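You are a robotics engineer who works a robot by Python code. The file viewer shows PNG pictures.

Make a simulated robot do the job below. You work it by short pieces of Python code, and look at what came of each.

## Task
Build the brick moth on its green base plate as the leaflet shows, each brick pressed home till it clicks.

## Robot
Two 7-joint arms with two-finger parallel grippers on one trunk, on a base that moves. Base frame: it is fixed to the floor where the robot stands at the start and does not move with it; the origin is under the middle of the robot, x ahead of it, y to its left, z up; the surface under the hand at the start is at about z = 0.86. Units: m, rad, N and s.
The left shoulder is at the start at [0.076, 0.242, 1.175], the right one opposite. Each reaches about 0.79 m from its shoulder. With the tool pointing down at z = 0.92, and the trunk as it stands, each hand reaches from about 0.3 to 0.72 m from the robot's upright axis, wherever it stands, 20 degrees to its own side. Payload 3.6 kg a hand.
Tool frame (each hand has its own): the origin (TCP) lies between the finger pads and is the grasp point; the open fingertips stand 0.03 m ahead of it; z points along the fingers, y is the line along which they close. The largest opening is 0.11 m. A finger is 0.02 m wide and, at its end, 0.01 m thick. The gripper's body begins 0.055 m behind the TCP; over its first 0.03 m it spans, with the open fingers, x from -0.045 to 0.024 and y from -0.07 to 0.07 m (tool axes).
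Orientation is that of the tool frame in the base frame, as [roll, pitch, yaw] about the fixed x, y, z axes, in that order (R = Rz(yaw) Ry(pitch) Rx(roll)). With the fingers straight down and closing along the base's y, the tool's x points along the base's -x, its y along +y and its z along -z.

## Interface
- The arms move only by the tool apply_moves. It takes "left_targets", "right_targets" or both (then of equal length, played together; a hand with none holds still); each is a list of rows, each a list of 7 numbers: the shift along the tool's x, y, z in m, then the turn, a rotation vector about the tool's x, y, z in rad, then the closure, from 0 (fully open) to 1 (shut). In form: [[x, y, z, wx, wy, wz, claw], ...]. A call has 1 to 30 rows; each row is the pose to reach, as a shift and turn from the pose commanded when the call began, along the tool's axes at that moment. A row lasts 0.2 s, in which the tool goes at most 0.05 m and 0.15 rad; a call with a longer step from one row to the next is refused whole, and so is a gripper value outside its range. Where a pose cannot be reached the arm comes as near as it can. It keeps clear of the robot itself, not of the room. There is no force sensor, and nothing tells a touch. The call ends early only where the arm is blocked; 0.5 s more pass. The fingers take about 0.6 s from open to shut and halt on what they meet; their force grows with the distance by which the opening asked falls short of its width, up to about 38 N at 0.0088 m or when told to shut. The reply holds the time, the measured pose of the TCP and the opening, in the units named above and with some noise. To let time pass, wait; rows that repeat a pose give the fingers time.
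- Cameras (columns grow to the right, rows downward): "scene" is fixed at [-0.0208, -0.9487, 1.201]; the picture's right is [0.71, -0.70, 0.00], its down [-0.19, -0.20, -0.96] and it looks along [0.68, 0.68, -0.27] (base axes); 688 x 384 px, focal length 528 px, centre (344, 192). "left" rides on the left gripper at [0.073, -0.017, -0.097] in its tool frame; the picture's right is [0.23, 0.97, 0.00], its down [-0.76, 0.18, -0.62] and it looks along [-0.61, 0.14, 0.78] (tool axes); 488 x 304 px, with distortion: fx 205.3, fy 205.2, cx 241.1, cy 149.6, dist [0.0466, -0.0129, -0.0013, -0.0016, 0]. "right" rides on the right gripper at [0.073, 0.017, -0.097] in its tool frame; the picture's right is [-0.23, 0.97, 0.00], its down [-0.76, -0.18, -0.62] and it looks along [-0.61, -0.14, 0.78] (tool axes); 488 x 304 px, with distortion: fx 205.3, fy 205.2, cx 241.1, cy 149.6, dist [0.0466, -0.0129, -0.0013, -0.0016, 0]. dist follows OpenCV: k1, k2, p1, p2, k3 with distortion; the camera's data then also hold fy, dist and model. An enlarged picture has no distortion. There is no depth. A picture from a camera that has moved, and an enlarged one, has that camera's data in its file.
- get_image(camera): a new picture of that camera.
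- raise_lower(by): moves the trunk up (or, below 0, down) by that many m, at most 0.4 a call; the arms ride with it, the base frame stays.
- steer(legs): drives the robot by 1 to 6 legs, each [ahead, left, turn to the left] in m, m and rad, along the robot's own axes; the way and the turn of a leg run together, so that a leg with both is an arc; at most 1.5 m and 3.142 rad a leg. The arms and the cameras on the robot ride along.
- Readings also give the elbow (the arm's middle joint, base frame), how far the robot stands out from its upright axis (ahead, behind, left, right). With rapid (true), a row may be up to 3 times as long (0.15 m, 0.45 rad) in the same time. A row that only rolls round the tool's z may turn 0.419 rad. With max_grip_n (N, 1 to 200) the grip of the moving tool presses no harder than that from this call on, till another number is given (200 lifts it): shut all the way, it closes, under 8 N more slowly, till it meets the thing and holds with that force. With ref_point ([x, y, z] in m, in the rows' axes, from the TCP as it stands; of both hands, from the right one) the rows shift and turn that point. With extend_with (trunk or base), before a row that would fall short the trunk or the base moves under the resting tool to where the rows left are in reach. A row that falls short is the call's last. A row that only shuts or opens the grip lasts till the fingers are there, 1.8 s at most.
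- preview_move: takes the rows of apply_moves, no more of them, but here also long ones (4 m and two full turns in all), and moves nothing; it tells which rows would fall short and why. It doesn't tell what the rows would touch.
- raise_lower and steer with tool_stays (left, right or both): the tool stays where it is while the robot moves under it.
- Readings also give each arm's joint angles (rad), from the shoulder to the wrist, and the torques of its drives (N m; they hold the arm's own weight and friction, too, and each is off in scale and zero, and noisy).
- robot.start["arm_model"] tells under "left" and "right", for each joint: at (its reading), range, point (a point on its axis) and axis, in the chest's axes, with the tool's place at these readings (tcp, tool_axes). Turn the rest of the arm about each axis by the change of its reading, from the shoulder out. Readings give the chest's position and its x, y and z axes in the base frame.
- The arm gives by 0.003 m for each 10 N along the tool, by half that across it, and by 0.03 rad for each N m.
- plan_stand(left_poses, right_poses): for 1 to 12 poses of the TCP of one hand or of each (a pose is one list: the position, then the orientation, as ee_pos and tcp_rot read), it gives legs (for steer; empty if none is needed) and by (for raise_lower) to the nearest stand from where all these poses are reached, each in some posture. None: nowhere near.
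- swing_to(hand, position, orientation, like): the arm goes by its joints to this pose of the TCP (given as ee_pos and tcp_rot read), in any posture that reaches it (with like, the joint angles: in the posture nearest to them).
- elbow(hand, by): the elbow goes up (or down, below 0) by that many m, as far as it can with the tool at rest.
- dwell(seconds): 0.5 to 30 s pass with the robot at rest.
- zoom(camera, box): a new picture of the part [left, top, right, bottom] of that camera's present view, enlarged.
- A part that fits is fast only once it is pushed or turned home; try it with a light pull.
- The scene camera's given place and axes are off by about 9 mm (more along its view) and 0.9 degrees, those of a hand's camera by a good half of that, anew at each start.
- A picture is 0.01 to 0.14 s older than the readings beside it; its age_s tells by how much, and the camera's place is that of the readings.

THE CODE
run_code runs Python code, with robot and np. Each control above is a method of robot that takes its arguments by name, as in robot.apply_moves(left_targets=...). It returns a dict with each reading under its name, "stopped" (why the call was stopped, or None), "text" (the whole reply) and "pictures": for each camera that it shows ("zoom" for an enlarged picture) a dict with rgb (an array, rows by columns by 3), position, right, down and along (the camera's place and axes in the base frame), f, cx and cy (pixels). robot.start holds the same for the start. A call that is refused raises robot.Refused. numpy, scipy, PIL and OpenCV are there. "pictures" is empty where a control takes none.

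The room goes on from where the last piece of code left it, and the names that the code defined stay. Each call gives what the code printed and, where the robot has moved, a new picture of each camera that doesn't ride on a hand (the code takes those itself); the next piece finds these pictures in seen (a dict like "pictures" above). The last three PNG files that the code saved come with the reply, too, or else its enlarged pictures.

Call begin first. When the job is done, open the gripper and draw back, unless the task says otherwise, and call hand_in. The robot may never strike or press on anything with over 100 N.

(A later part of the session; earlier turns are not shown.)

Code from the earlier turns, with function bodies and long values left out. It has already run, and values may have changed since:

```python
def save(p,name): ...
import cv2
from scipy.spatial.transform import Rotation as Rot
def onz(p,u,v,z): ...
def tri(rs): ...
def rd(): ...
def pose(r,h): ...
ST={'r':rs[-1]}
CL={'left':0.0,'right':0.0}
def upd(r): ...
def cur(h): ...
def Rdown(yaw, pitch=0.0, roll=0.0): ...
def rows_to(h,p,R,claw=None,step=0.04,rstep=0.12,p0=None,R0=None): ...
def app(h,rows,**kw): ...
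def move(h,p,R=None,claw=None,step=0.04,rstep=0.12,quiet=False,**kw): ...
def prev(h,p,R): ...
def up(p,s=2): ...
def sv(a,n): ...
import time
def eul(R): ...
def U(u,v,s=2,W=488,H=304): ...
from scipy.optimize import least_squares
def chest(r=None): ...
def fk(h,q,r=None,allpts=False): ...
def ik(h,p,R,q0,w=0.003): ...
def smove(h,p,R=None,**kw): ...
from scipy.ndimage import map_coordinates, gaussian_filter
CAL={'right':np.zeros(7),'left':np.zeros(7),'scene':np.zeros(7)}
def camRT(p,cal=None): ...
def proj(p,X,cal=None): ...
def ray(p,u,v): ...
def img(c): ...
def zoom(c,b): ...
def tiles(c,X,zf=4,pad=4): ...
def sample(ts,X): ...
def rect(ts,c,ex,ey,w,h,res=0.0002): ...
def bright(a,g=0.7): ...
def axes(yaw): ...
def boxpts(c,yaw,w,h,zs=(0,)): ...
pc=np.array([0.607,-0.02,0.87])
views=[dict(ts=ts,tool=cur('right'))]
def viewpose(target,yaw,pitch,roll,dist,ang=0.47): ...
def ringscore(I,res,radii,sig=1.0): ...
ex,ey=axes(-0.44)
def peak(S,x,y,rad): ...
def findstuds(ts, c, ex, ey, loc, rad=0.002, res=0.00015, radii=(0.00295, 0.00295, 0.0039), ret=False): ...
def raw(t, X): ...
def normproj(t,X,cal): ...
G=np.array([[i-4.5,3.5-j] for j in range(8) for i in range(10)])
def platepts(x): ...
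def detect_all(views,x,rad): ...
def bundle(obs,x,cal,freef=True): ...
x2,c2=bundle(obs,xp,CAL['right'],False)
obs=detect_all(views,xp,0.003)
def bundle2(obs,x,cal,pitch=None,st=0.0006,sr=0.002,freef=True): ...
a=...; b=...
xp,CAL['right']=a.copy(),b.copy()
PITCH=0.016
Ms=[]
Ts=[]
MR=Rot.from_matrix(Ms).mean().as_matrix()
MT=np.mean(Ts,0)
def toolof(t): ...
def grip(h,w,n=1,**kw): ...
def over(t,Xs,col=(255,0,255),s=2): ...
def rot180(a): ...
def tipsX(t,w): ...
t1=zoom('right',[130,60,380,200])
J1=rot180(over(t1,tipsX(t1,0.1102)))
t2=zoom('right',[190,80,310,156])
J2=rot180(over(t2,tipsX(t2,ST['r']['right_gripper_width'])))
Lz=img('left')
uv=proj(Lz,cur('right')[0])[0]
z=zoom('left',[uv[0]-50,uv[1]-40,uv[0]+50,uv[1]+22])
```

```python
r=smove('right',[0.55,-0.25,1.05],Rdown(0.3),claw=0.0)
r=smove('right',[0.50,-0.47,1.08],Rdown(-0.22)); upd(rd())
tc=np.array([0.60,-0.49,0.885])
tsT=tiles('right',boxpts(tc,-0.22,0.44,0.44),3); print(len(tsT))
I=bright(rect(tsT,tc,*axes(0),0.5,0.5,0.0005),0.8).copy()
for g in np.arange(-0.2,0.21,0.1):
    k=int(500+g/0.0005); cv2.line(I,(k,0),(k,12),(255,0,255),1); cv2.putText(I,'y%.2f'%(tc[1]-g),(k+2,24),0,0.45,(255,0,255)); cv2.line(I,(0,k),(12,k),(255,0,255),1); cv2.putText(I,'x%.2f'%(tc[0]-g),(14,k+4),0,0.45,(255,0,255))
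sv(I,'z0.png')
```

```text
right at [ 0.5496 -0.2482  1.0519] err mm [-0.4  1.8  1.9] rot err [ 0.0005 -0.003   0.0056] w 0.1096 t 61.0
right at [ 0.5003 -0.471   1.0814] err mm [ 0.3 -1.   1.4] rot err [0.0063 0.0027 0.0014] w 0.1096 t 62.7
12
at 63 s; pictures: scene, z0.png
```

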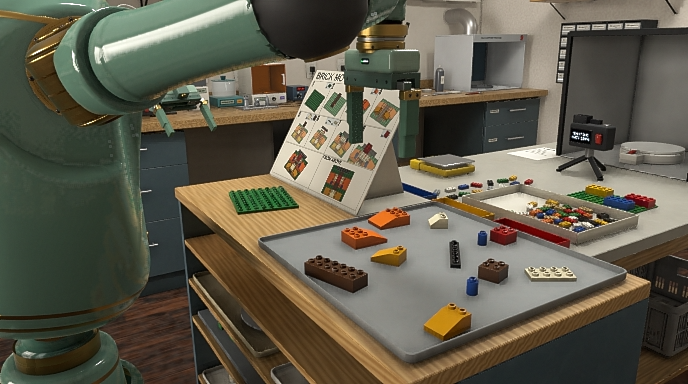

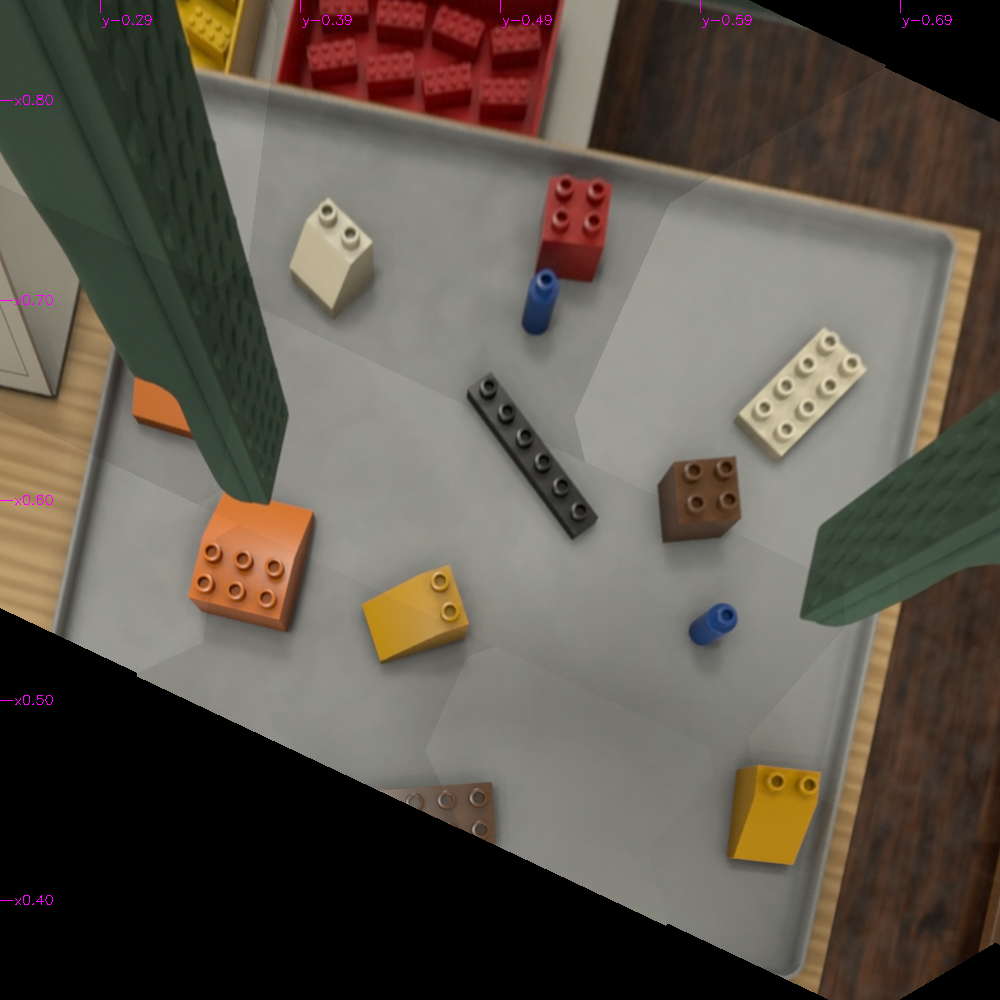

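```python
HB,HP,HS=0.0192,0.0064,0.0036
def grid(xs,ys): return np.array([[x,y] for x in xs for y in ys])*PITCH
BR=dict(
 brown6=dict(n=(2,6),h=HB,st=grid([-.5,.5],[-2.5,-1.5,-.5,.5,1.5,2.5]),cell=(4.5,4.5),z=0),
 or1=dict(n=(4,3),h=HB,st=grid([.5,1.5],[-1,0,1]),cell=(1.5,3),z=0,slope=(-1,0,2)),
 or2=dict(n=(4,3),h=HB,st=grid([-.5,-1.5],[-1,0,1]),cell=(7.5,3),z=0,slope=(1,0,2)),
 yel2=dict(n=(3,2),h=HB,st=grid([1],[-.5,.5]),cell=(2,6.5),z=0,slope=(-1,0,2)),
 yel1=dict(n=(3,2),h=HB,st=grid([-1],[-.5,.5]),cell=(7,6.5),z=0,slope=(1,0,2)),
 cslope=dict(n=(2,2),h=HB,st=grid([-.5,.5],[.5]),cell=(4.5,6.5),z=HB,slope=(0,-1,1)),
 brown2=dict(n=(2,2),h=HB,st=grid([-.5,.5],[-.5,.5]),cell=(4.5,0.5),z=0),
 black=dict(n=(6,1),h=HP,st=grid([-2.5,-1.5,-.5,.5,1.5,2.5],[0]),cell=(4.5,0),z=HB),
 cplate=dict(n=(4,2),h=HP,st=grid([-1.5,-.5,.5,1.5],[-.5,.5]),cell=(4.5,2.5),z=HB),
 blue1=dict(n=(1,1),h=HB,st=grid([0],[0]),cell=(2,4),z=HB,round=True),
 blue2=dict(n=(1,1),h=HB,st=grid([0],[0]),cell=(7,4),z=HB,round=True),
 red=dict(n=(2,2),h=HB,st=grid([-.5,.5],[-.5,.5]),cell=(4.5,2.5),z=HB+HP))
def frame(yaw): ex,ey=axes(yaw); return np.array([ex,ey,[0,0,1.]]).T
def wire(name,o,R):
    b=BR[name]; a,c=np.array(b['n'])*PITCH/2-0.0001; h=b['h']; out=[]
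    th=np.linspace(0,2*np.pi,33); C=np.c_[np.cos(th),np.sin(th),0*th]
    if b.get('round'): out+=[C*a,C*a+[0,0,h]]
    else:
        cs=np.array([[-a,-c,0],[a,-c,0],[a,c,0],[-a,c,0],[-a,-c,0]]); top=cs+[0,0,h]
        if 'slope' in b:
            sx,sy,n=b['slope']; d=np.array([sx,sy,0.]); low=cs@d>0
            lip=cs+[0,0,0.0035]; top[low]-=d*n*PITCH
            out+=[cs,top,lip[:4][low[:4]]]+[np.array([cs[i],lip[i],top[i]]) if low[i] else np.array([cs[i],top[i]]) for i in range(4)]
        else: out+=[cs,top]+[np.array([cs[i],top[i]]) for i in range(4)]
    out+=[C*0.00295+[*s,h+HS] for s in b['st']]
    return [o+w@R.T for w in out]
def rigid2(A,B):
    ma,mb=A.mean(0),B.mean(0); H=(A-ma).T@(B-mb); th=np.arctan2(H[0,1]-H[1,0],H[0,0]+H[1,1]) if len(A)>1 else 0.
    Rm=np.array([[np.cos(th),-np.sin(th)],[np.sin(th),np.cos(th)]]); sc=np.sqrt(((B-mb)**2).sum()/max(((A-ma)**2).sum(),1e-12))
    return mb-Rm@ma,th,(B-mb)-(A-ma)@Rm.T,sc
def search(ts,name,o,yaw,rad=0.008,dy=0.2,res=0.00025):
    b=BR[name]; st=b['st']; ex,ey=axes(yaw); w=2*np.abs(st).max()+2*rad+0.02
    I=rect(ts,o+np.array([0,0,b['h']+HS]),ex,ey,w,w,res); S=ringscore(I,res,(0.00295,0.00295,0.0039)); n=I.shape[0]; k=int(rad/res); best=(-1,)
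    for th in (np.arange(-dy,dy+1e-6,0.01) if len(st)>1 else [0.]):
        c,s=np.cos(th),np.sin(th); T=0
        for x,y in st:
            T=T+cv2.getRectSubPix(S.astype(np.float32),(2*k+1,2*k+1),((n-1)/2+(c*x-s*y)/res,(n-1)/2-(s*x+c*y)/res))
        j,i=np.unravel_index(T.argmax(),T.shape)
        if T[j,i]>best[0]: best=(T[j,i],th,(i-k)*res,(k-j)*res)
    return o+ex*best[2]+ey*best[3],yaw+best[1]
def refine(ts,name,o,yaw,rad=0.001):
    b=BR[name]; ex,ey=axes(yaw); top=o+np.array([0,0,b['h']+HS])
    f=findstuds(ts,top,ex,ey,b['st'],rad=rad,res=0.0001)
    A=np.array([b['st'][k] for k,_,_ in f]); Bp=np.array([[(X-top)@ex,(X-top)@ey] for _,X,_ in f])
    t,th,e,sc=rigid2(A,Bp); print(name,len(f),'studs, resid mm %.2f'%(np.abs(e).max()*1000),'scale %.4f'%sc,'q %.2f'%np.mean([q for _,_,q in f]))
    return o+ex*t[0]+ey*t[1],yaw+th
def boxzoom(c,X,pad=6,maxz=6):
    p=img(c); uv=proj(p,X); H,W=p['rgb'].shape[:2]; m=(uv.min(0)+uv.max(0))/2; wh=uv.max(0)-uv.min(0)+2*pad
    w=min(W,max(wh[0],wh[1]*W/H,W/maxz)); h=w*H/W; m=np.clip(m,[w/2,h/2],[W-w/2,H-h/2])
    return zoom(c,[m[0]-w/2,m[1]-h/2,m[0]+w/2,m[1]+h/2])
def rel(h,d,w=(0,0,0),n=1,claw=None,hold=0,**kw):
    R=cur(h)[1]; dd=R.T@np.array(d,float); ww=R.T@np.array(w,float); c=CL[h] if claw is None else claw
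    rows=[list(map(float,[*(dd*k/n),*(ww*k/n),c])) for k in range(1,n+1)]; rows+=[rows[-1]]*hold
    return app(h,rows,**kw)
ZT=0.863
BP=dict(brown6=([0.438,-0.438],-1.51),or1=([0.570,-0.363],-1.85),or2=([0.672,-0.330],-1.81),yel2=([0.543,-0.445],0.33),yel1=([0.442,-0.626],-1.66),cslope=([0.722,-0.405],-0.8),brown2=([0.599,-0.589],0.06),black=([0.632,-0.511],0.64-np.pi/2),cplate=([0.667,-0.652],-0.83-np.pi/2),blue1=([0.535,-0.592],0),blue2=([0.688,-0.508],0),red=([0.727,-0.526],-0.14))
BP={k:(np.array([*v[0],ZT]),v[1]) for k,v in BP.items()}
r=smove('right',[0.44,-0.43,0.97],Rdown(-1.51)); print(r['text'])
for d in [(0.0003,0,0)]*4+[(-0.0003,0,0)]*4+[(0,0.0005,0)]*3+[(0,-0.0005,0)]*3+[(0,0,-0.0005)]*3:
    p0=cur('right')[0]; rel('right',d); print(np.array(d)*1000,(cur('right')[0]-p0)*1000,ST['r']['right_tcp_rot'])
```

```text
right at [ 0.4413 -0.4289  0.9678] err mm [ 1.3  1.1 -2.2] rot err [-0.0009 -0.0016 -0.0026] w 0.1096 t 65.8
t: 65.8
left_ee_pos: [0.621, 0.2995, 1.0023]
left_tcp_rot: [-3.141, 0.749, 1.594]
left_gripper_width: 0.1103
left_joint angles: [0.766, 1.826, -0.89, 1.761, -1.018, 1.412, 1.121]
left_joint torques: [4.84, 18.19, 8.49, -0.25, 0.43, 0.55, -0.19]
left_elbow: [0.3398, 0.4564, 1.2217]
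right_ee_pos: [0.4413, -0.4289, 0.9678]
right_tcp_rot: [3.14, 0.001, 1.629]
right_gripper_width: 0.1096
right_joint angles: [2.094, 1.281, -1.991, 2.384, 2.115, -1.737, 2.909]
right_joint torques: [8.28, -1.68, 5.98, -0.09, -0.02, 0.06, 0.04]
right_elbow: [0.231, -0.6262, 1.193]
right joints allow a turn about the tool's z of: [0.175, -5.934]
trunk travel left (down, up): [-0.283, 0.48]
robot x, y, heading: [0.1575, -0.0654, -0.222]
stands out: [0.44, 0.305, 0.637, 0.601]
chest position: [0.2197, -0.0792, 1.1671]
chest axes: [[0.9629, -0.2129, -0.1657], [0.2159, 0.9764, -0.0001], [0.1618, -0.0357, 0.9862]]
[0.3 0.  0. ] [-1.5 -0.3  0. ] [3.141, 0.001, 1.627]
[0.3 0.  0. ] [ 2.1 -0.9  1.1] [3.141, 0.001, 1.629]
[0.3 0.  0. ] [-0.1 -0.1  0. ] [3.141, 0.001, 1.629]
[0.3 0.  0. ] [0.  0.1 0. ] [3.141, 0.001, 1.629]
[-0.3  0.   0. ] [ 0.   0.2 -0.8] [3.141, 0.001, 1.629]
[-0.3  0.   0. ] [0.1 0.  0. ] [3.141, 0.001, 1.629]
[-0.3  0.   0. ] [ 0.5  1.2 -0.4] [3.141, 0.001, 1.629]
[-0.3  0.   0. ] [0. 0. 0.] [3.141, 0.001, 1.629]
[0.  0.5 0. ] [0. 0. 0.] [3.141, 0.001, 1.629]
[0.  0.5 0. ] [-1.7  0.8 -0.4] [3.141, 0.001, 1.629]
[0.  0.5 0. ] [ 1.3  0.5 -0.8] [3.141, 0.001, 1.629]
[ 0.  -0.5  0. ] [-0.1  0.1 -0.1] [3.141, 0.001, 1.629]
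[ 0.  -0.5  0. ] [-0.7 -1.7  1.8] [3.141, 0.001, 1.629]
[ 0.  -0.5  0. ] [ 1.6 -0.4 -0.7] [3.141, 0.001, 1.629]
[ 0.   0.  -0.5] [0. 0. 0.] [3.141, 0.001, 1.629]
[ 0.   0.  -0.5] [0. 0. 0.] [3.141, 0.001, 1.629]
[ 0.   0.  -0.5] [-1.3  0.  -1.9] [3.141, 0.001, 1.629]
at 72 s; pictures: scene
```

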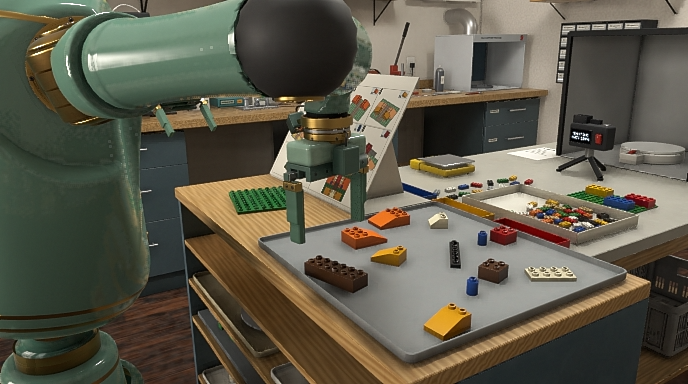

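```python
def log(tag=''):
    r=ST['r']; print(tag,r['t'],np.array(r['right_ee_pos'])*1000,r['right_tcp_rot'],r['right_joint angles'],r['chest position'])
for i in range(8): upd(rd()); log()
for d in [(0.003,0,0),(-0.003,0,0),(0,0,0.01),(0,0,-0.01)]:
    rel('right',d,n=2); log(str(d))
    for i in range(4): upd(rd()); log()
```

```text
72.6 [ 441.5 -429.3  965.7] [3.141, 0.001, 1.629] [2.089, 1.276, -1.991, 2.381, 2.11, -1.731, 2.911] [0.2197, -0.0792, 1.1671]
 73.1 [ 441.5 -429.3  965.7] [3.141, 0.001, 1.629] [2.089, 1.276, -1.991, 2.381, 2.11, -1.731, 2.911] [0.2197, -0.0792, 1.1671]
 73.6 [ 441.5 -429.3  965.7] [3.141, 0.001, 1.629] [2.089, 1.276, -1.991, 2.381, 2.11, -1.731, 2.911] [0.2197, -0.0792, 1.1671]
 74.2 [ 441.5 -429.3  965.7] [3.141, 0.001, 1.629] [2.089, 1.276, -1.991, 2.381, 2.11, -1.731, 2.911] [0.2197, -0.0792, 1.1671]
 74.7 [ 441.5 -429.3  965.7] [3.141, 0.001, 1.629] [2.089, 1.276, -1.991, 2.381, 2.11, -1.731, 2.911] [0.2197, -0.0792, 1.1671]
 75.2 [ 441.5 -429.3  965.7] [3.141, 0.001, 1.629] [2.089, 1.276, -1.991, 2.381, 2.11, -1.731, 2.911] [0.2197, -0.0792, 1.1671]
 75.7 [ 441.5 -429.3  965.7] [3.141, 0.001, 1.629] [2.089, 1.276, -1.991, 2.381, 2.11, -1.731, 2.911] [0.2197, -0.0792, 1.1671]
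 76.2 [ 441.5 -429.3  965.7] [3.141, 0.001, 1.629] [2.089, 1.276, -1.991, 2.381, 2.11, -1.731, 2.911] [0.2197, -0.0792, 1.1671]
(0.003, 0, 0) 76.9 [ 444.6 -429.3  965.7] [3.141, 0.001, 1.629] [2.087, 1.267, -1.988, 2.368, 2.112, -1.73, 2.906] [0.2198, -0.0792, 1.1671]
 77.4 [ 444.5 -429.4  965.7] [3.141, 0.001, 1.629] [2.087, 1.267, -1.988, 2.37, 2.112, -1.728, 2.906] [0.2197, -0.0792, 1.1671]
 77.9 [ 444.5 -429.4  965.6] [3.141, 0.001, 1.629] [2.087, 1.267, -1.988, 2.37, 2.112, -1.728, 2.906] [0.2197, -0.0792, 1.1671]
 78.4 [ 444.5 -429.4  965.6] [3.141, 0.001, 1.629] [2.087, 1.267, -1.988, 2.37, 2.112, -1.728, 2.906] [0.2197, -0.0792, 1.1671]
 79.0 [ 444.5 -429.4  965.6] [3.141, 0.001, 1.629] [2.087, 1.267, -1.988, 2.37, 2.112, -1.728, 2.906] [0.2197, -0.0792, 1.1671]
(-0.003, 0, 0) 79.6 [ 441.9 -430.   964.8] [3.14, 0.001, 1.629] [2.087, 1.278, -1.99, 2.382, 2.108, -1.731, 2.909] [0.2196, -0.0792, 1.1671]
 80.1 [ 441.9 -430.   964.7] [3.141, 0.001, 1.629] [2.087, 1.278, -1.99, 2.381, 2.108, -1.731, 2.909] [0.2197, -0.0792, 1.1671]
 80.6 [ 442.  -429.9  964.7] [3.141, 0.001, 1.629] [2.087, 1.278, -1.99, 2.381, 2.108, -1.731, 2.909] [0.2197, -0.0792, 1.1671]
 81.1 [ 442.  -429.9  964.7] [3.141, 0.001, 1.629] [2.087, 1.278, -1.99, 2.381, 2.108, -1.731, 2.909] [0.2197, -0.0792, 1.1671]
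 81.6 [ 442.  -429.9  964.7] [3.141, 0.001, 1.629] [2.087, 1.278, -1.99, 2.381, 2.108, -1.731, 2.909] [0.2197, -0.0792, 1.1671]
(0, 0, 0.01) 82.5 [ 442.  -429.6  976.4] [3.141, 0.001, 1.629] [2.114, 1.276, -1.979, 2.381, 2.152, -1.758, 2.92] [0.2197, -0.0792, 1.1671]
 83.0 [ 442.1 -429.6  976.3] [3.141, 0.001, 1.629] [2.112, 1.276, -1.979, 2.381, 2.152, -1.758, 2.92] [0.2197, -0.0792, 1.1671]
 83.5 [ 442.1 -429.6  976.3] [3.141, 0.001, 1.629] [2.112, 1.276, -1.979, 2.381, 2.152, -1.758, 2.92] [0.2197, -0.0792, 1.1671]
 84.0 [ 442.1 -429.7  976.3] [3.141, 0.001, 1.629] [2.112, 1.276, -1.979, 2.381, 2.152, -1.758, 2.92] [0.2197, -0.0792, 1.1671]
 84.5 [ 442.1 -429.7  976.3] [3.141, 0.001, 1.629] [2.112, 1.276, -1.979, 2.381, 2.152, -1.758, 2.92] [0.2197, -0.0792, 1.1671]
(0, 0, -0.01) 85.2 [ 441.7 -429.2  966.2] [3.141, 0.002, 1.629] [2.084, 1.274, -1.986, 2.381, 2.11, -1.733, 2.913] [0.2198, -0.0792, 1.1671]
 85.7 [ 441.7 -429.1  966.4] [3.141, 0.001, 1.629] [2.086, 1.274, -1.986, 2.382, 2.112, -1.733, 2.913] [0.2197, -0.0792, 1.1671]
 86.2 [ 441.6 -429.1  966.4] [3.141, 0.001, 1.629] [2.086, 1.276, -1.986, 2.382, 2.112, -1.733, 2.913] [0.2197, -0.0792, 1.1671]
 86.7 [ 441.6 -429.1  966.4] [3.141, 0.001, 1.629] [2.086, 1.276, -1.986, 2.382, 2.112, -1.733, 2.913] [0.2197, -0.0792, 1.1671]
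 87.2 [ 441.6 -429.1  966.4] [3.141, 0.001, 1.629] [2.086, 1.276, -1.986, 2.382, 2.112, -1.733, 2.913] [0.2197, -0.0792, 1.1671]
at 87 s; pictures: scene
```

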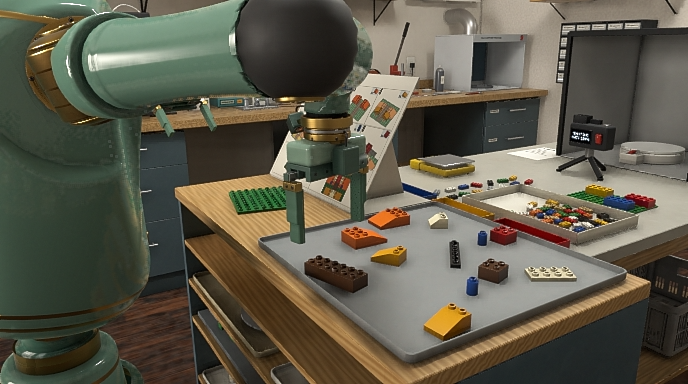

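```python
def look(name,o=None,yaw=None,rad=0.01,dy=0.2,show='z0.png',zf=5):
    if o is None: o,yaw=BP[name]
    W=np.vstack(wire(name,o,frame(yaw))); ts=tiles('right',W,zf,pad=12)
    o,yaw=search(ts,name,o,yaw,rad,dy); o,yaw=refine(ts,name,o,yaw); print(name,o*1000,yaw)
    if show:
        t=boxzoom('right',np.vstack(wire(name,o,frame(yaw))),10); sv(rot180(over(t,wire(name,o,frame(yaw)))),show)
    return o,yaw,ts
o1,y1,ts1=look('brown6')
smove('right',[0.40,-0.44,0.97],Rdown(0.0)); upd(rd())
o2,y2,ts2=look('brown6',show='z1.png')
def tri2(name,ol):
    rs=[]
    for o,ts in ol:
        c=camRT(ts[0])[0]; d=o+[0,0,BR[name]['h']+HS]-c; rs.append((c,d/np.linalg.norm(d)))
    return tri(rs)
print(tri2('brown6',[(o1,ts1),(o2,ts2)]))
```

```text
brown6 12 studs, resid mm 0.29 scale 1.0063 q 0.50
brown6 [ 441.0148 -438.4703  863.    ] -1.4992133083107781
right at [ 0.3997 -0.4402  0.9706] err mm [-0.3 -0.2  0.6] rot err [-0.0016 -0.003  -0.0026] w 0.1096 t 90.2
brown6 12 studs, resid mm 0.11 scale 1.0017 q 0.42
brown6 [ 440.1102 -439.114   863.    ] -1.4987711032369098
(array([ 0.441 , -0.4392,  0.8845]), [np.float64(4.9475274260483305e-05), np.float64(4.9475274260222785e-05)])
at 91 s; pictures: scene, z0.png, z1.png
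```

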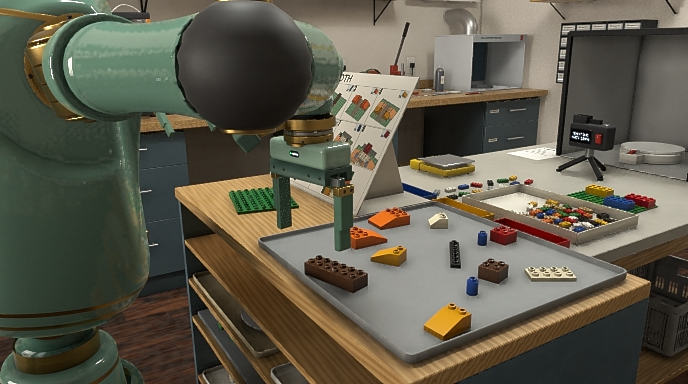

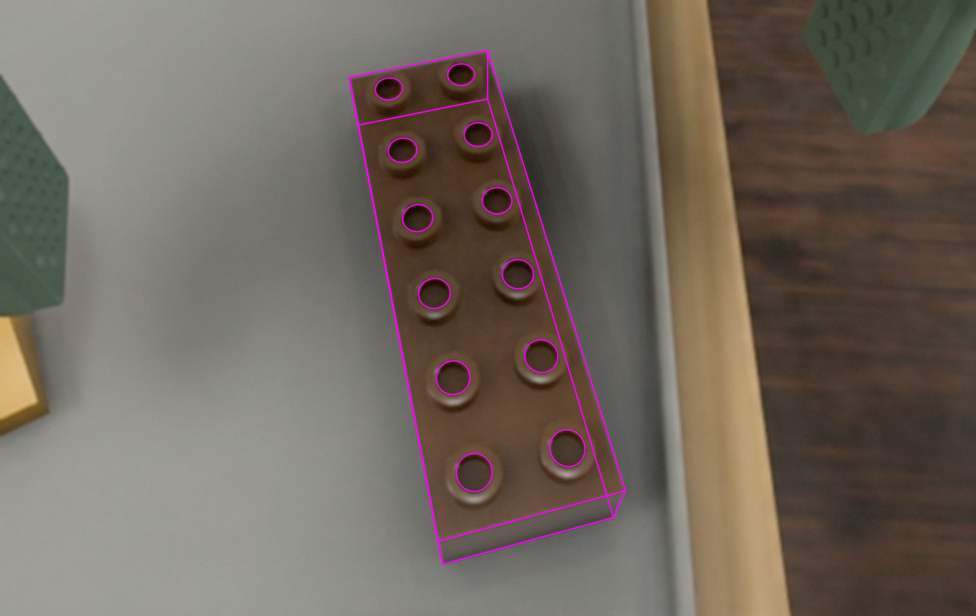

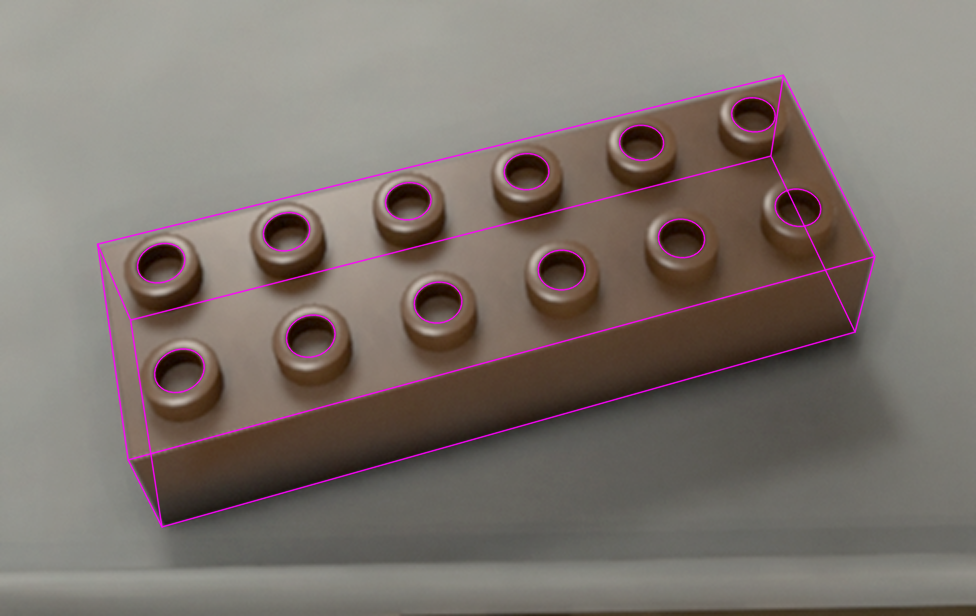

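```python
def edgepos(ts,c,ex,ey,along,off):
    # profile across an edge
    s=np.linspace(-0.008,0.008,161); L_=np.linspace(-0.05,0.05,200)
    a,n=(ex,ey) if along=='x' else (ey,ex)
    X=c+L_[:,None,None]*a+(off+s)[None,:,None]*n
    I=sample(ts,X.reshape(-1,3))[0].reshape(200,161,3); return s,np.median(I,0)
for vi,al,offs in [(3,'x',(-0.064,0.064)),(7,'y',(-0.08,0.08))]:
    ts=views[vi]['ts']; ex,ey=axes(xp[3]); f=findstuds(ts,xp[:3],ex,ey,G*PITCH,rad=0.003)
    d=np.mean([X-platepts(xp)[k] for k,X,_ in f],0); c=xp[:3]+d; cam=camRT(ts[0])[0]
    for off in offs:
        s,I=edgepos(ts,c,ex,ey,al,off); g=np.linalg.norm(np.gradient(I,axis=0),axis=1)
        n=ey if al=='x' else ex; slope=((c+off*n-cam)@n)/(cam[2]-c[2])
        pk=[i for i in range(1,160) if g[i]>g[i-1] and g[i]>=g[i+1] and g[i]>0.25*g.max()]
        print(vi,off,'slope %.2f'%slope,[(round(s[i]*1000,1),'depth %.1f'%(-s[i]*1000/slope),round(g[i],1)) for i in pk])
def fine(h,p,R,tol=0.0007,rtol=0.006,n=6,claw=None):
    for i in range(n):
        p1,R1=cur(h); e=np.array(p)-p1; w=Rot.from_matrix(R@R1.T).as_rotvec()
        if np.abs(e).max()<tol and np.linalg.norm(w)<rtol: break
        rel(h,e*0.8,w*0.8,claw=claw,hold=1)
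    p1,R1=cur(h); print('fine',i,'err mm',(p1-p)*1000,'rot',Rot.from_matrix(R1@R.T).as_rotvec())
def cl(w): return float(np.clip(1-w/0.11,0,1))
o=(o1+o2)/2; BP['brown6']=(o,y1)
smove('right',[o[0],o[1],0.945],Rdown(y1),claw=cl(0.044)); fine('right',np.array([o[0],o[1],0.93]),Rdown(y1))
o,yw,_=look('brown6',rad=0.003,dy=0.03)
```

```text
3 -0.064 slope 0.65 [(np.float64(-6.2), 'depth 9.5', np.float64(9.9)), (np.float64(-2.6), 'depth 4.0', np.float64(14.2)), (np.float64(-2.0), 'depth 3.1', np.float64(6.2)), (np.float64(3.1), 'depth -4.8', np.float64(4.2)), (np.float64(3.4), 'depth -5.2', np.float64(3.8)), (np.float64(3.9), 'depth -6.0', np.float64(3.7))]
3 0.064 slope 1.37 [(np.float64(-6.9), 'depth 5.0', np.float64(1.5)), (np.float64(-6.6), 'depth 4.8', np.float64(2.3)), (np.float64(-5.9), 'depth 4.3', np.float64(6.0)), (np.float64(-4.8), 'depth 3.5', np.float64(2.2)), (np.float64(-4.4), 'depth 3.2', np.float64(1.9))]
7 -0.08 slope -1.04 [(np.float64(3.0), 'depth 2.9', np.float64(2.2)), (np.float64(4.2), 'depth 4.0', np.float64(7.8)), (np.float64(5.2), 'depth 5.0', np.float64(2.4))]
7 0.08 slope -0.29 [(np.float64(-5.3), 'depth -18.0', np.float64(2.8)), (np.float64(-2.3), 'depth -7.8', np.float64(3.5)), (np.float64(0.8), 'depth 2.7', np.float64(9.3)), (np.float64(1.9), 'depth 6.5', np.float64(2.3)), (np.float64(2.6), 'depth 8.8', np.float64(7.5)), (np.float64(3.5), 'depth 11.9', np.float64(3.5)), (np.float64(3.9), 'depth 13.3', np.float64(3.7)), (np.float64(4.6), 'depth 15.6', np.float64(3.0))]
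right at [ 0.4401 -0.4374  0.9436] err mm [-0.4625  1.3921 -1.4   ] rot err [ 0.0069  0.0011 -0.0014] w 0.0437 t 93.7
fine 5 err mm [ 0.6375 -1.4079  0.1   ] rot [-0.0017 -0.0037  0.0006]
brown6 2 studs, resid mm 0.47 scale 0.9416 q 0.20
brown6 [ 440.833 -435.971  863.   ] -1.538083014853886
at 97 s; pictures: scene, z0.png
```

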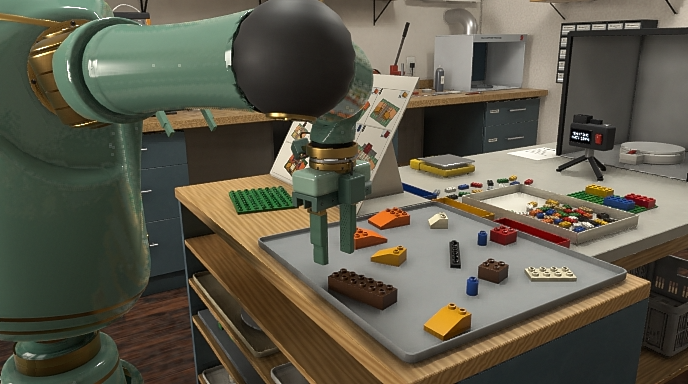

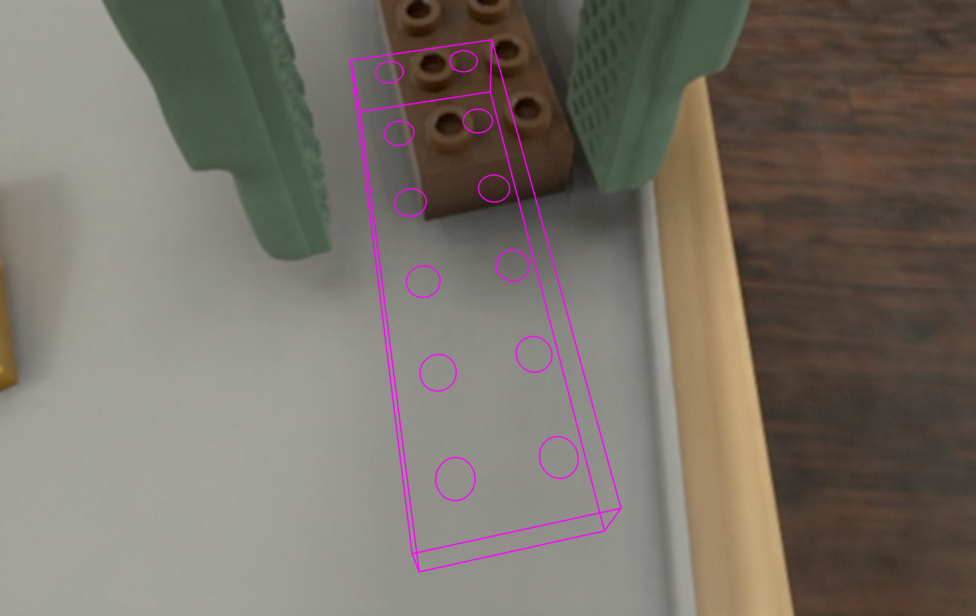

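```python
HS=0.004
smove('right',[0.44,-0.47,0.975],Rdown(-1.5),claw=cl(0.08)); upd(rd())
o,yw,_=look('brown6',np.array([0.436,-0.503,ZT]),-1.5,rad=0.015,dy=0.3)
Rr=img('right'); sv(up(Rr),'r.png')
```

```text
right at [ 0.4402 -0.4701  0.9741] err mm [ 0.2 -0.1 -0.9] rot err [0.009  0.0001 0.0014] w 0.0795 t 98.3
brown6 12 studs, resid mm 0.21 scale 1.0047 q 0.55
brown6 [ 433.9223 -500.3903  863.    ] -1.4917968937720523
at 99 s; pictures: scene, z0.png, r.png
```

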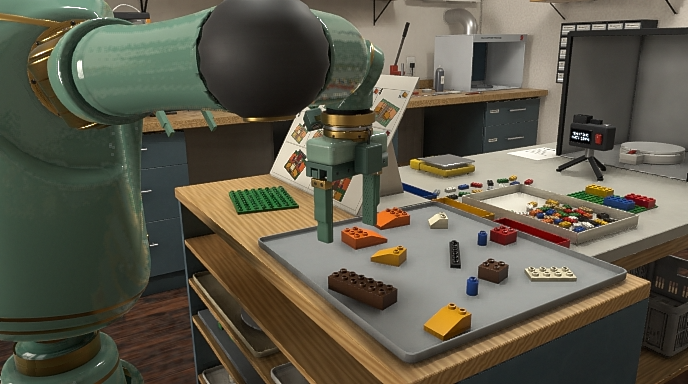

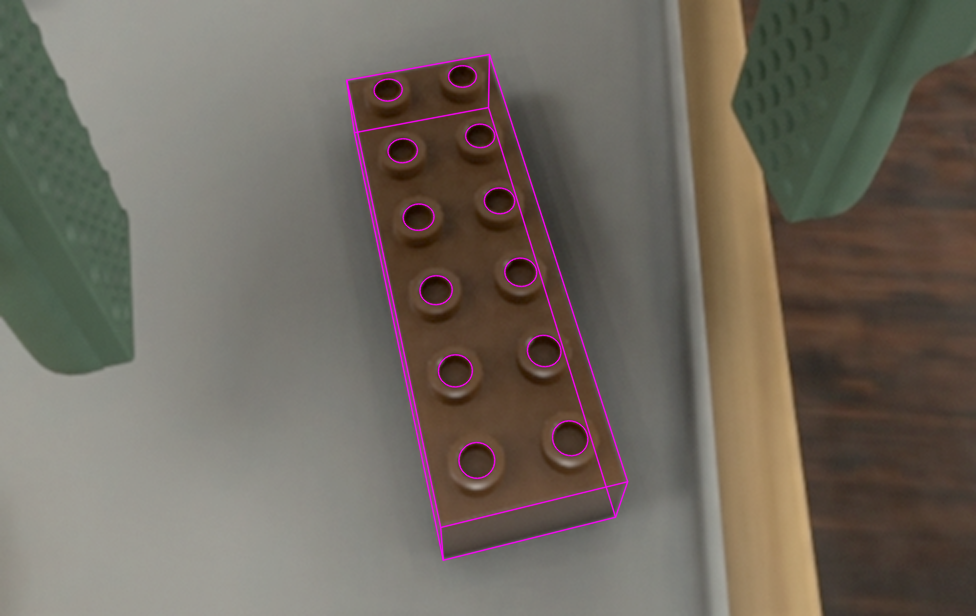

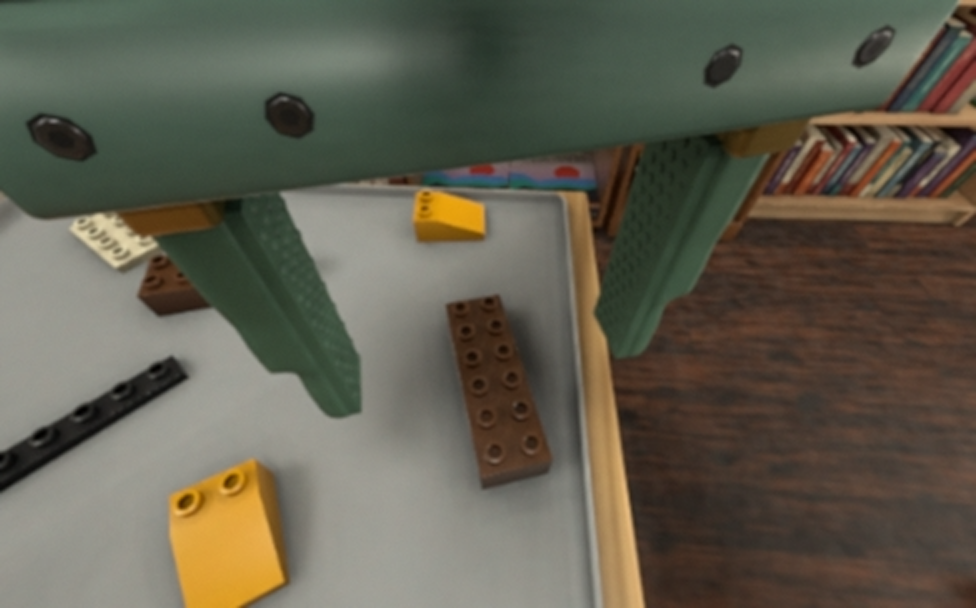

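```python
BP['brown6']=(o,yw)
smove('right',[o[0],o[1],0.935],Rdown(yw),claw=cl(0.046)); upd(rd())
o2,yw2,_=look('brown6',rad=0.003,dy=0.03)
assert np.linalg.norm(o2-o)<0.003
tg=np.array([o2[0],o2[1],0.9005])
smove('right',tg+[0,0,0.008],Rdown(yw2),step=0.015); fine('right',tg,Rdown(yw2),tol=0.001)
o3,yw3,_=look('brown6',o2,yw2,rad=0.003,dy=0.03,show='z1.png')
z=zoom('scene',[305,240,420,320]); sv(z['rgb'],'z2.png')
```

```text
right at [ 0.4344 -0.4997  0.9347] err mm [ 0.4777  0.6903 -0.3   ] rot err [-0.0051  0.0012 -0.0088] w 0.0457 t 99.7
brown6 12 studs, resid mm 0.61 scale 1.0148 q 0.62
brown6 [ 434.1666 -499.7167  863.    ] -1.4918083623840517
right at [ 0.4336 -0.5007  0.9082] err mm [-0.5666 -0.9833 -0.3   ] rot err [-0.0051  0.0012  0.0012] w 0.0457 t 101.1
fine 5 err mm [ 0.5334  1.5167 -0.1   ] rot [ 0.0016  0.0047 -0.0048]
brown6 12 studs, resid mm 0.44 scale 1.0096 q 0.59
brown6 [ 435.5268 -499.6815  863.    ] -1.4878911174023308
at 105 s; pictures: scene, z0.png, z1.png, z2.png
```

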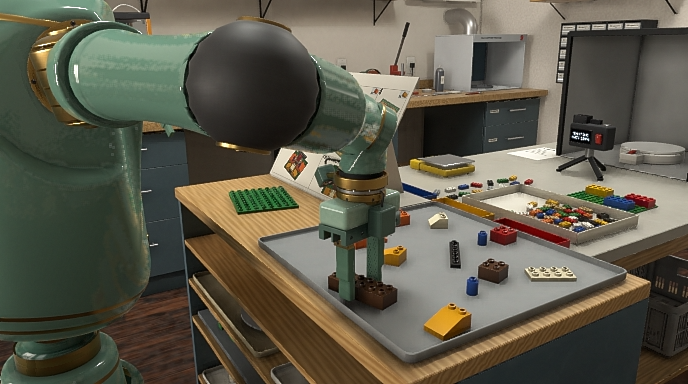

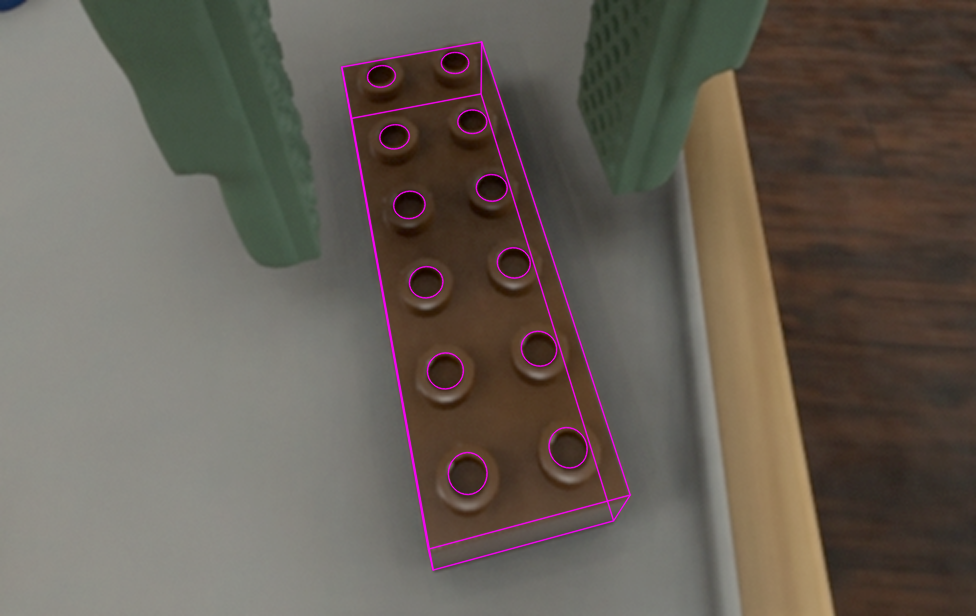

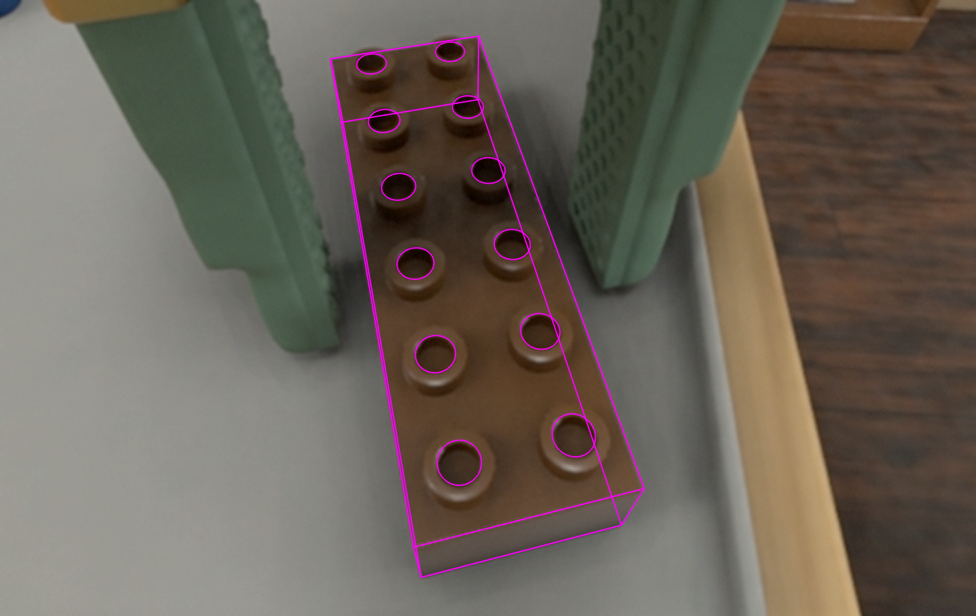

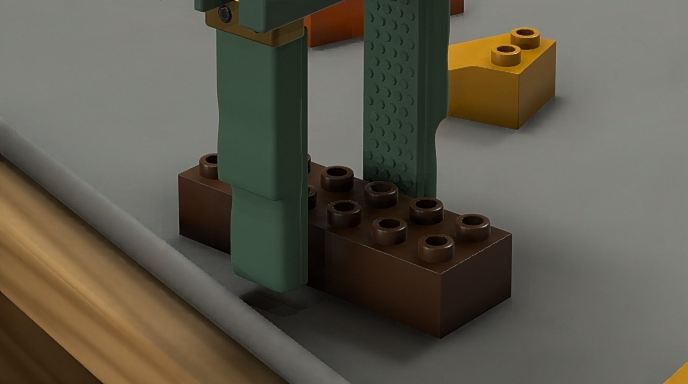

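```python
ZT=0.864
BP={k:(np.array([*v[0][:2],ZT]),v[1]) for k,v in BP.items()}
r=grip('right',0.0); upd(rd()); log()
PL=dict(o=xp[:3]-[0,0,HS],R=frame(xp[3]))   # plate frame: origin at middle of top face
placed=[]
def cellpos(name):
    b=BR[name]; return np.array([(b['cell'][0]-4.5)*PITCH,(3.5-b['cell'][1])*PITCH,b['z']])
def bbox(name,o,R,studs=True):
    b=BR[name]; a,c=np.array(b['n'])*PITCH/2; return (o,R,np.array([-a,-c,0]),np.array([a,c,b['h']+(HS-0.0005 if studs else 0)]))
def handboxes(t):
    p,R=toolof(t); w=ST['r']['right_gripper_width']/2; out=[]
    for s in(-1,1):
        for th,z0,z1,xw in [(0.0135,0.0,0.031,0.0105),(0.021,-0.06,0.003,0.0125)]:
            ys=sorted([s*(w-0.0005),s*(w+th)]); out.append((p,R,np.array([-xw,ys[0],z0]),np.array([xw,ys[1],z1])))
    out.append((p,R,np.array([-0.045,-0.08,-0.09]),np.array([0.028,0.08,-0.05])))
    return out
def occluded(cam,X,boxes):
    occ=np.zeros(len(X),bool)
    for o,R,lo_,hi_ in boxes:
        a=(X-o)@R; d=(cam-o)@R-a; d[np.abs(d)<1e-9]=1e-9
        t1=(lo_-a)/d; t2=(hi_-a)/d; tn=np.minimum(t1,t2).max(1); tf=np.maximum(t1,t2).min(1)
        occ|=(tf>np.maximum(tn,0))&(tn<1)
    return occ
def visible(ts,X,R,boxes,rr=0.0042):
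    cam=camRT(ts[0])[0]; ok=np.ones(len(X),bool)
    for dx,dy in [(0,0),(1,0),(-1,0),(0,1),(0,-1)]:
        Y=X+rr*(dx*R[:,0]+dy*R[:,1]); ok&=~occluded(cam,Y,boxes); ok&=sample(ts,Y)[1]
    return ok
def observe(ts,groups,o,R,boxes,rad):
    Lc=[];N=[];Q=[]
    for loc,z in groups:
        X=o+np.c_[loc,np.full(len(loc),z)]@R.T; v=visible(ts,X,R,boxes)
        if not v.any(): continue
        lv=loc[v]
        for k,P,q in findstuds(ts,o+R[:,2]*z,R[:,0],R[:,1],lv,rad=rad,res=0.00015 if len(lv)>14 else 0.0001):
            Lc.append([*lv[k],z]); N.append(raw(ts[0],P)[0]); Q.append(q)
    return np.array(Lc).reshape(-1,3),np.array(N).reshape(-1,2),np.array(Q)
def pnp(t,Lc,N,o,R,st,sr,fs=0.08e-3):
    cam=camRT(t)[0]; dist=np.linalg.norm(o+Lc@R.T-cam,axis=1)[:,None]
    def P(z): return o+R@z[:3],R@Rot.from_rotvec(z[3:]).as_matrix()
    def f(z):
        o1,R1=P(z); return np.r_[((normproj(t,o1+Lc@R1.T,None)-N)*dist/fs).ravel(),z[:3]/st,z[3:]/sr]
    def loss(s):
        n=2*len(Lc); rho=np.vstack([s,np.ones_like(s),np.zeros_like(s)]); c=2.25; u=1+s[:n]/c
        rho[:,:n]=np.vstack([c*np.log(u),1/u,-1/(c*u*u)]); return rho
    z=least_squares(f,np.zeros(6),loss='soft_l1',x_scale=1e-3).x
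    s=least_squares(f,z,loss=loss,x_scale=1e-3); e=np.linalg.norm(s.fun[:-6].reshape(-1,2),axis=1)*fs*1000
    return (*P(s.x),e)
def plategroups(): return [(G*PITCH,HS)]+[(BR[n]['st']+cellpos(n)[:2],BR[n]['z']+BR[n]['h']+HS) for n in placed]
def placedboxes(o,R): return [bbox(n,o+R@cellpos(n),R) for n in placed]
def fitplate(ts,extra=(),rad=0.003,verbose=True):
    o,R=PL['o'],PL['R']; hb=handboxes(ts[0]) if ts[0]['cam']=='right' else []
    for rd_ in (rad,0.0008):
        Lc,N,Q=observe(ts,plategroups(),o,R,hb+placedboxes(o,R)+list(extra),rd_)
        o,R,e=pnp(ts[0],Lc,N,o,R,np.array([.01,.01,.003]),np.array([.01,.01,.05]))
    if verbose: print(' plate: %d studs, med %.2f, n>0.3: %d'%(len(e),np.median(e),(e>0.3).sum()),'shift',PL['R'].T@(o-PL['o'])*1000,'rot',Rot.from_matrix(PL['R'].T@R).as_rotvec()*1000)
    return o,R
HELD={}
def fitheld(ts,st=(.003,.003,.001),sr=(.01,.01,.03),rad=0.002,verbose=True,keep=True):
    name=HELD['name']; b=BR[name]; p,Rt=toolof(ts[0]); o0,R0=p+Rt@HELD['o'],Rt@HELD['R']; o,R=o0,R0
    for rd_ in (rad,0.0008):
        Lc,N,Q=observe(ts,[(b['st'],b['h']+HS)],o,R,handboxes(ts[0]),rd_)
        o,R,e=pnp(ts[0],Lc,N,o0,R0,np.array(st),np.array(sr))
    if verbose: print(' held: %d studs, med %.2f max %.2f'%(len(e),np.median(e),e.max()),'change',R0.T@(o-o0)*1000,Rot.from_matrix(R0.T@R).as_rotvec()*1000,'in tool',Rt.T@(o-p)*1000)
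    if keep: HELD.update(o=Rt.T@(o-p),R=Rt.T@R)
    return o,R
def heldpose(t=None):
    p,Rt=cur('right') if t is None else toolof(t); return p+Rt@HELD['o'],Rt@HELD['R']
def showheld(fn='z0.png',pad=12):
    W=wire(HELD['name'],*heldpose()); t=boxzoom('right',np.vstack(W),pad); sv(rot180(over(t,wire(HELD['name'],*heldpose(t)))),fn)
p,Rt=cur('right'); ob=np.array([o3[0],o3[1],ZT]); d=Rt.T@(ob-p); d[1]=0
HELD=dict(name='brown6',o=d,R=Rt.T@frame(np.arctan2(-Rt[1,0],-Rt[0,0])))
ts=tiles('right',np.vstack(wire('brown6',*heldpose())),5); fitheld(ts)
smove('right',p+[0,0,0.06],Rt,step=0.02); upd(rd()); print(ST['r']['right_gripper_width'])
ts=tiles('right',np.vstack(wire('brown6',*heldpose())),5); fitheld(ts); fitheld(ts); showheld()
```

```text
width 0.0306
 105.7 [ 434.8 -498.6  900.6] [-3.133, -0.002, 1.646] [1.963, 1.436, -2.07, 2.243, 1.899, -1.6, 2.567] [0.2202, -0.0792, 1.1627]
 held: 12 studs, med 0.02 max 0.09 change [-0.004  -1.1686  0.4213] [ 1.6213 -0.3525  4.9188] in tool [-0.0368  0.0004 36.1718]
right at [ 0.4342 -0.4999  0.96  ] err mm [-0.6 -1.3 -0.6] rot err [0. 0. 0.] w 0.0306 t 106.8
0.0306
 held: 12 studs, med 0.02 max 0.07 change [ 0.0026 -0.0326  0.0201] [-0.8006 -0.5614  0.0457] in tool [-0.0042 -0.0025 36.1518]
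 held: 12 studs, med 0.02 max 0.07 change [ 0.0023 -0.0043  0.0045] [-0.0752 -0.1292 -0.0171] in tool [ 0.0002 -0.0049 36.1473]
at 107 s; pictures: scene, z0.png
```

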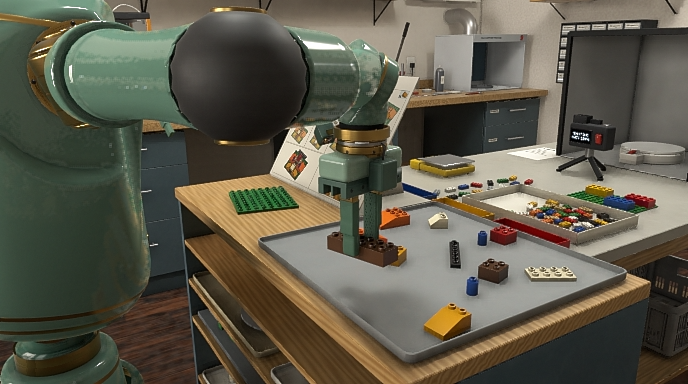

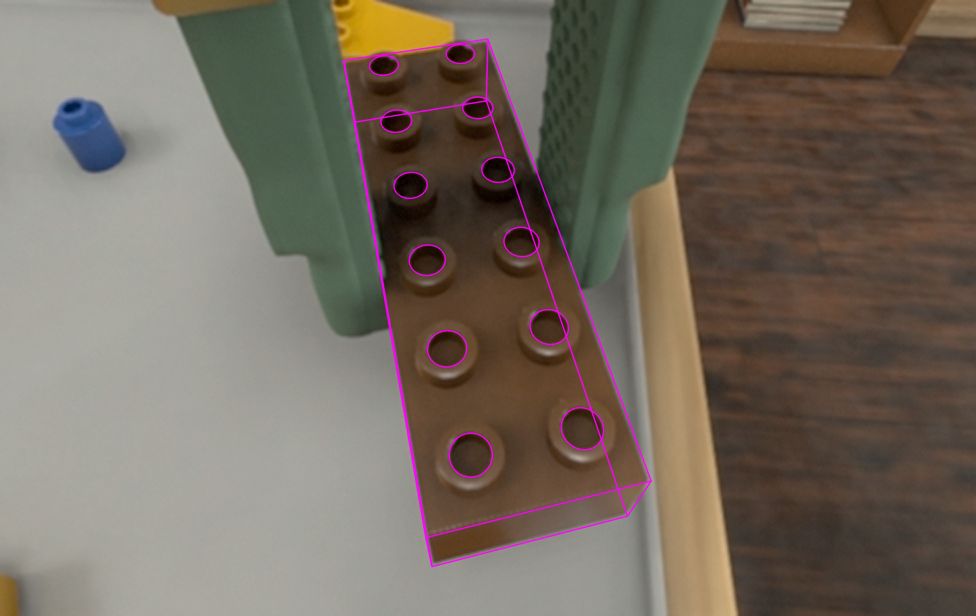

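```python
def target(name,dz=0.,pl=None):
    o,R=pl or (PL['o'],PL['R']); return o+R@(cellpos(name)+[0,0,dz]),R
def toolfor(o,R):
    Rt=R@HELD['R'].T; return o-Rt@HELD['o'],Rt
def measure(verbose=False,fit=True,**kw):
    name=HELD['name']; ob,Rb=heldpose(); ot,Rt_=target(name)
    X=np.vstack([np.vstack(wire(name,ob,Rb)),PL['o']+np.array([[sx*0.07,sy*0.058,0.004] for sx in(-1,1) for sy in(-1,1)])@PL['R'].T])
    p=img('right'); uv=proj(p,X); 
    ts=tilesbox('right',np.maximum(uv.min(0)-3,[120,0]),np.minimum(uv.max(0)+3,[370,190]),3.2)
    ob,Rb=fitheld(ts,verbose=verbose,**kw) if fit else heldpose(ts[0])
    pl=fitplate(ts,[bbox(name,ob,Rb)],verbose=verbose)
    ot,Rp=target(name,0,pl); e=Rp.T@(ob-ot); w=Rot.from_matrix(Rp.T@Rb).as_rotvec()
    M.update(ts=ts,pl=pl,e=e,w=w,ob=ob,Rb=Rb)
    print('OFF mm',np.round(e*1000,2),'mrad',np.round(w*1000,1),'| tool',np.round(cur('right')[0]*1000,1),'held',np.round(HELD['o']*1000,2),'plate',np.round(PL['R'].T@(pl[0]-PL['o'])*1000,1),round(Rot.from_matrix(PL['R'].T@pl[1]).as_rotvec()[2]*1000,1))
    return e,w
def tilesbox(c,a,b,zf):
    W,H=488,304; w,h=W/zf,H/zf; out=[]
    def cs(a,b,w,W):
        n=int(max(1,np.ceil((b-a-0.08*w)/(0.92*w))))
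        xs=[(a+b)/2] if n==1 else np.linspace(a+w/2,b-w/2,n)
        return np.clip(xs,w/2,W-w/2)
    for y in cs(a[1],b[1],h,H):
        for x in cs(a[0],b[0],w,W): out.append(zoom(c,[x-w/2,y-h/2,x+w/2,y+h/2]))
    return out
M={}
def showm(fn='z0.png',pad=25):
    name=HELD['name']; W=wire(name,M['ob'],M['Rb']); t=boxzoom('right',np.vstack(W),pad)
    o,R=M['pl']; th=np.linspace(0,2*np.pi,25); C=np.c_[np.cos(th),np.sin(th),0*th]*0.00295; Xs=[]
    bx=handboxes(t)+placedboxes(o,R)+[bbox(name,M['ob'],M['Rb'])]
    for loc,z in plategroups():
        X=o+np.c_[loc,np.full(len(loc),z)]@R.T; Xs+=[x+C for x in X[visible([t],X,R,bx)]]
    sv(rot180(over(t,W+Xs)),fn)
def side(fn='z1.png',name=None,pad=8):
    name=name or HELD['name']; W=np.vstack(wire(name,*target(name))+wire(name,*target(name,0.012)))
    t=boxzoom('left',W,pad); sv(rot180(over(t,[])),fn)
def scn(fn='z2.png'):
    t=zoom('scene',[207,160,322,224]); sv(bright(t['rgb'],0.75),fn)
smove('right',[0.52,-0.30,0.98],Rdown(-0.9))
p,R=toolfor(*target('brown6',0.04)); smove('right',p,R)
p,R=toolfor(*target('brown6',0.012)); smove('right',p,R,step=0.015); upd(rd())
t0=time.time(); measure(True); print(time.time()-t0,len(M['ts'])); showm(); side(); scn()
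```

```text
right at [ 0.5183 -0.2962  0.9817] err mm [-1.7  3.8  1.7] rot err [ 0.0027 -0.005   0.0004] w 0.0306 t 108.9
right at [ 0.5916 -0.0222  0.9409] err mm [-2.3587 -3.9668 -0.9418] rot err [ 0.0014  0.003  -0.0022] w 0.0306 t 110.9
right at [ 0.596  -0.0182  0.9136] err mm [ 2.0413  0.0332 -0.2418] rot err [-0.003  -0.0016  0.0028] w 0.0306 t 111.8
 held: 12 studs, med 0.05 max 0.10 change [-0.0842 -0.0379  0.1514] [ 1.3638 -1.3628  0.8482] in tool [ 0.0389  0.078  35.9954]
 plate: 27 studs, med 0.08, n>0.3: 0 shift [ 0.018  -0.3998  0.8913] rot [ 5.0389 -2.6032  0.1263]
OFF mm [-0.4   1.7  11.28] mrad [ 0.3 -3.6  5.2] | tool [596.  -18.2 913.8] held [ 0.04  0.08 36.  ] plate [ 0.  -0.4  0.9] 0.1
10.477673768997192 4
at 112 s; pictures: scene, z0.png, z1.png, z2.png
```

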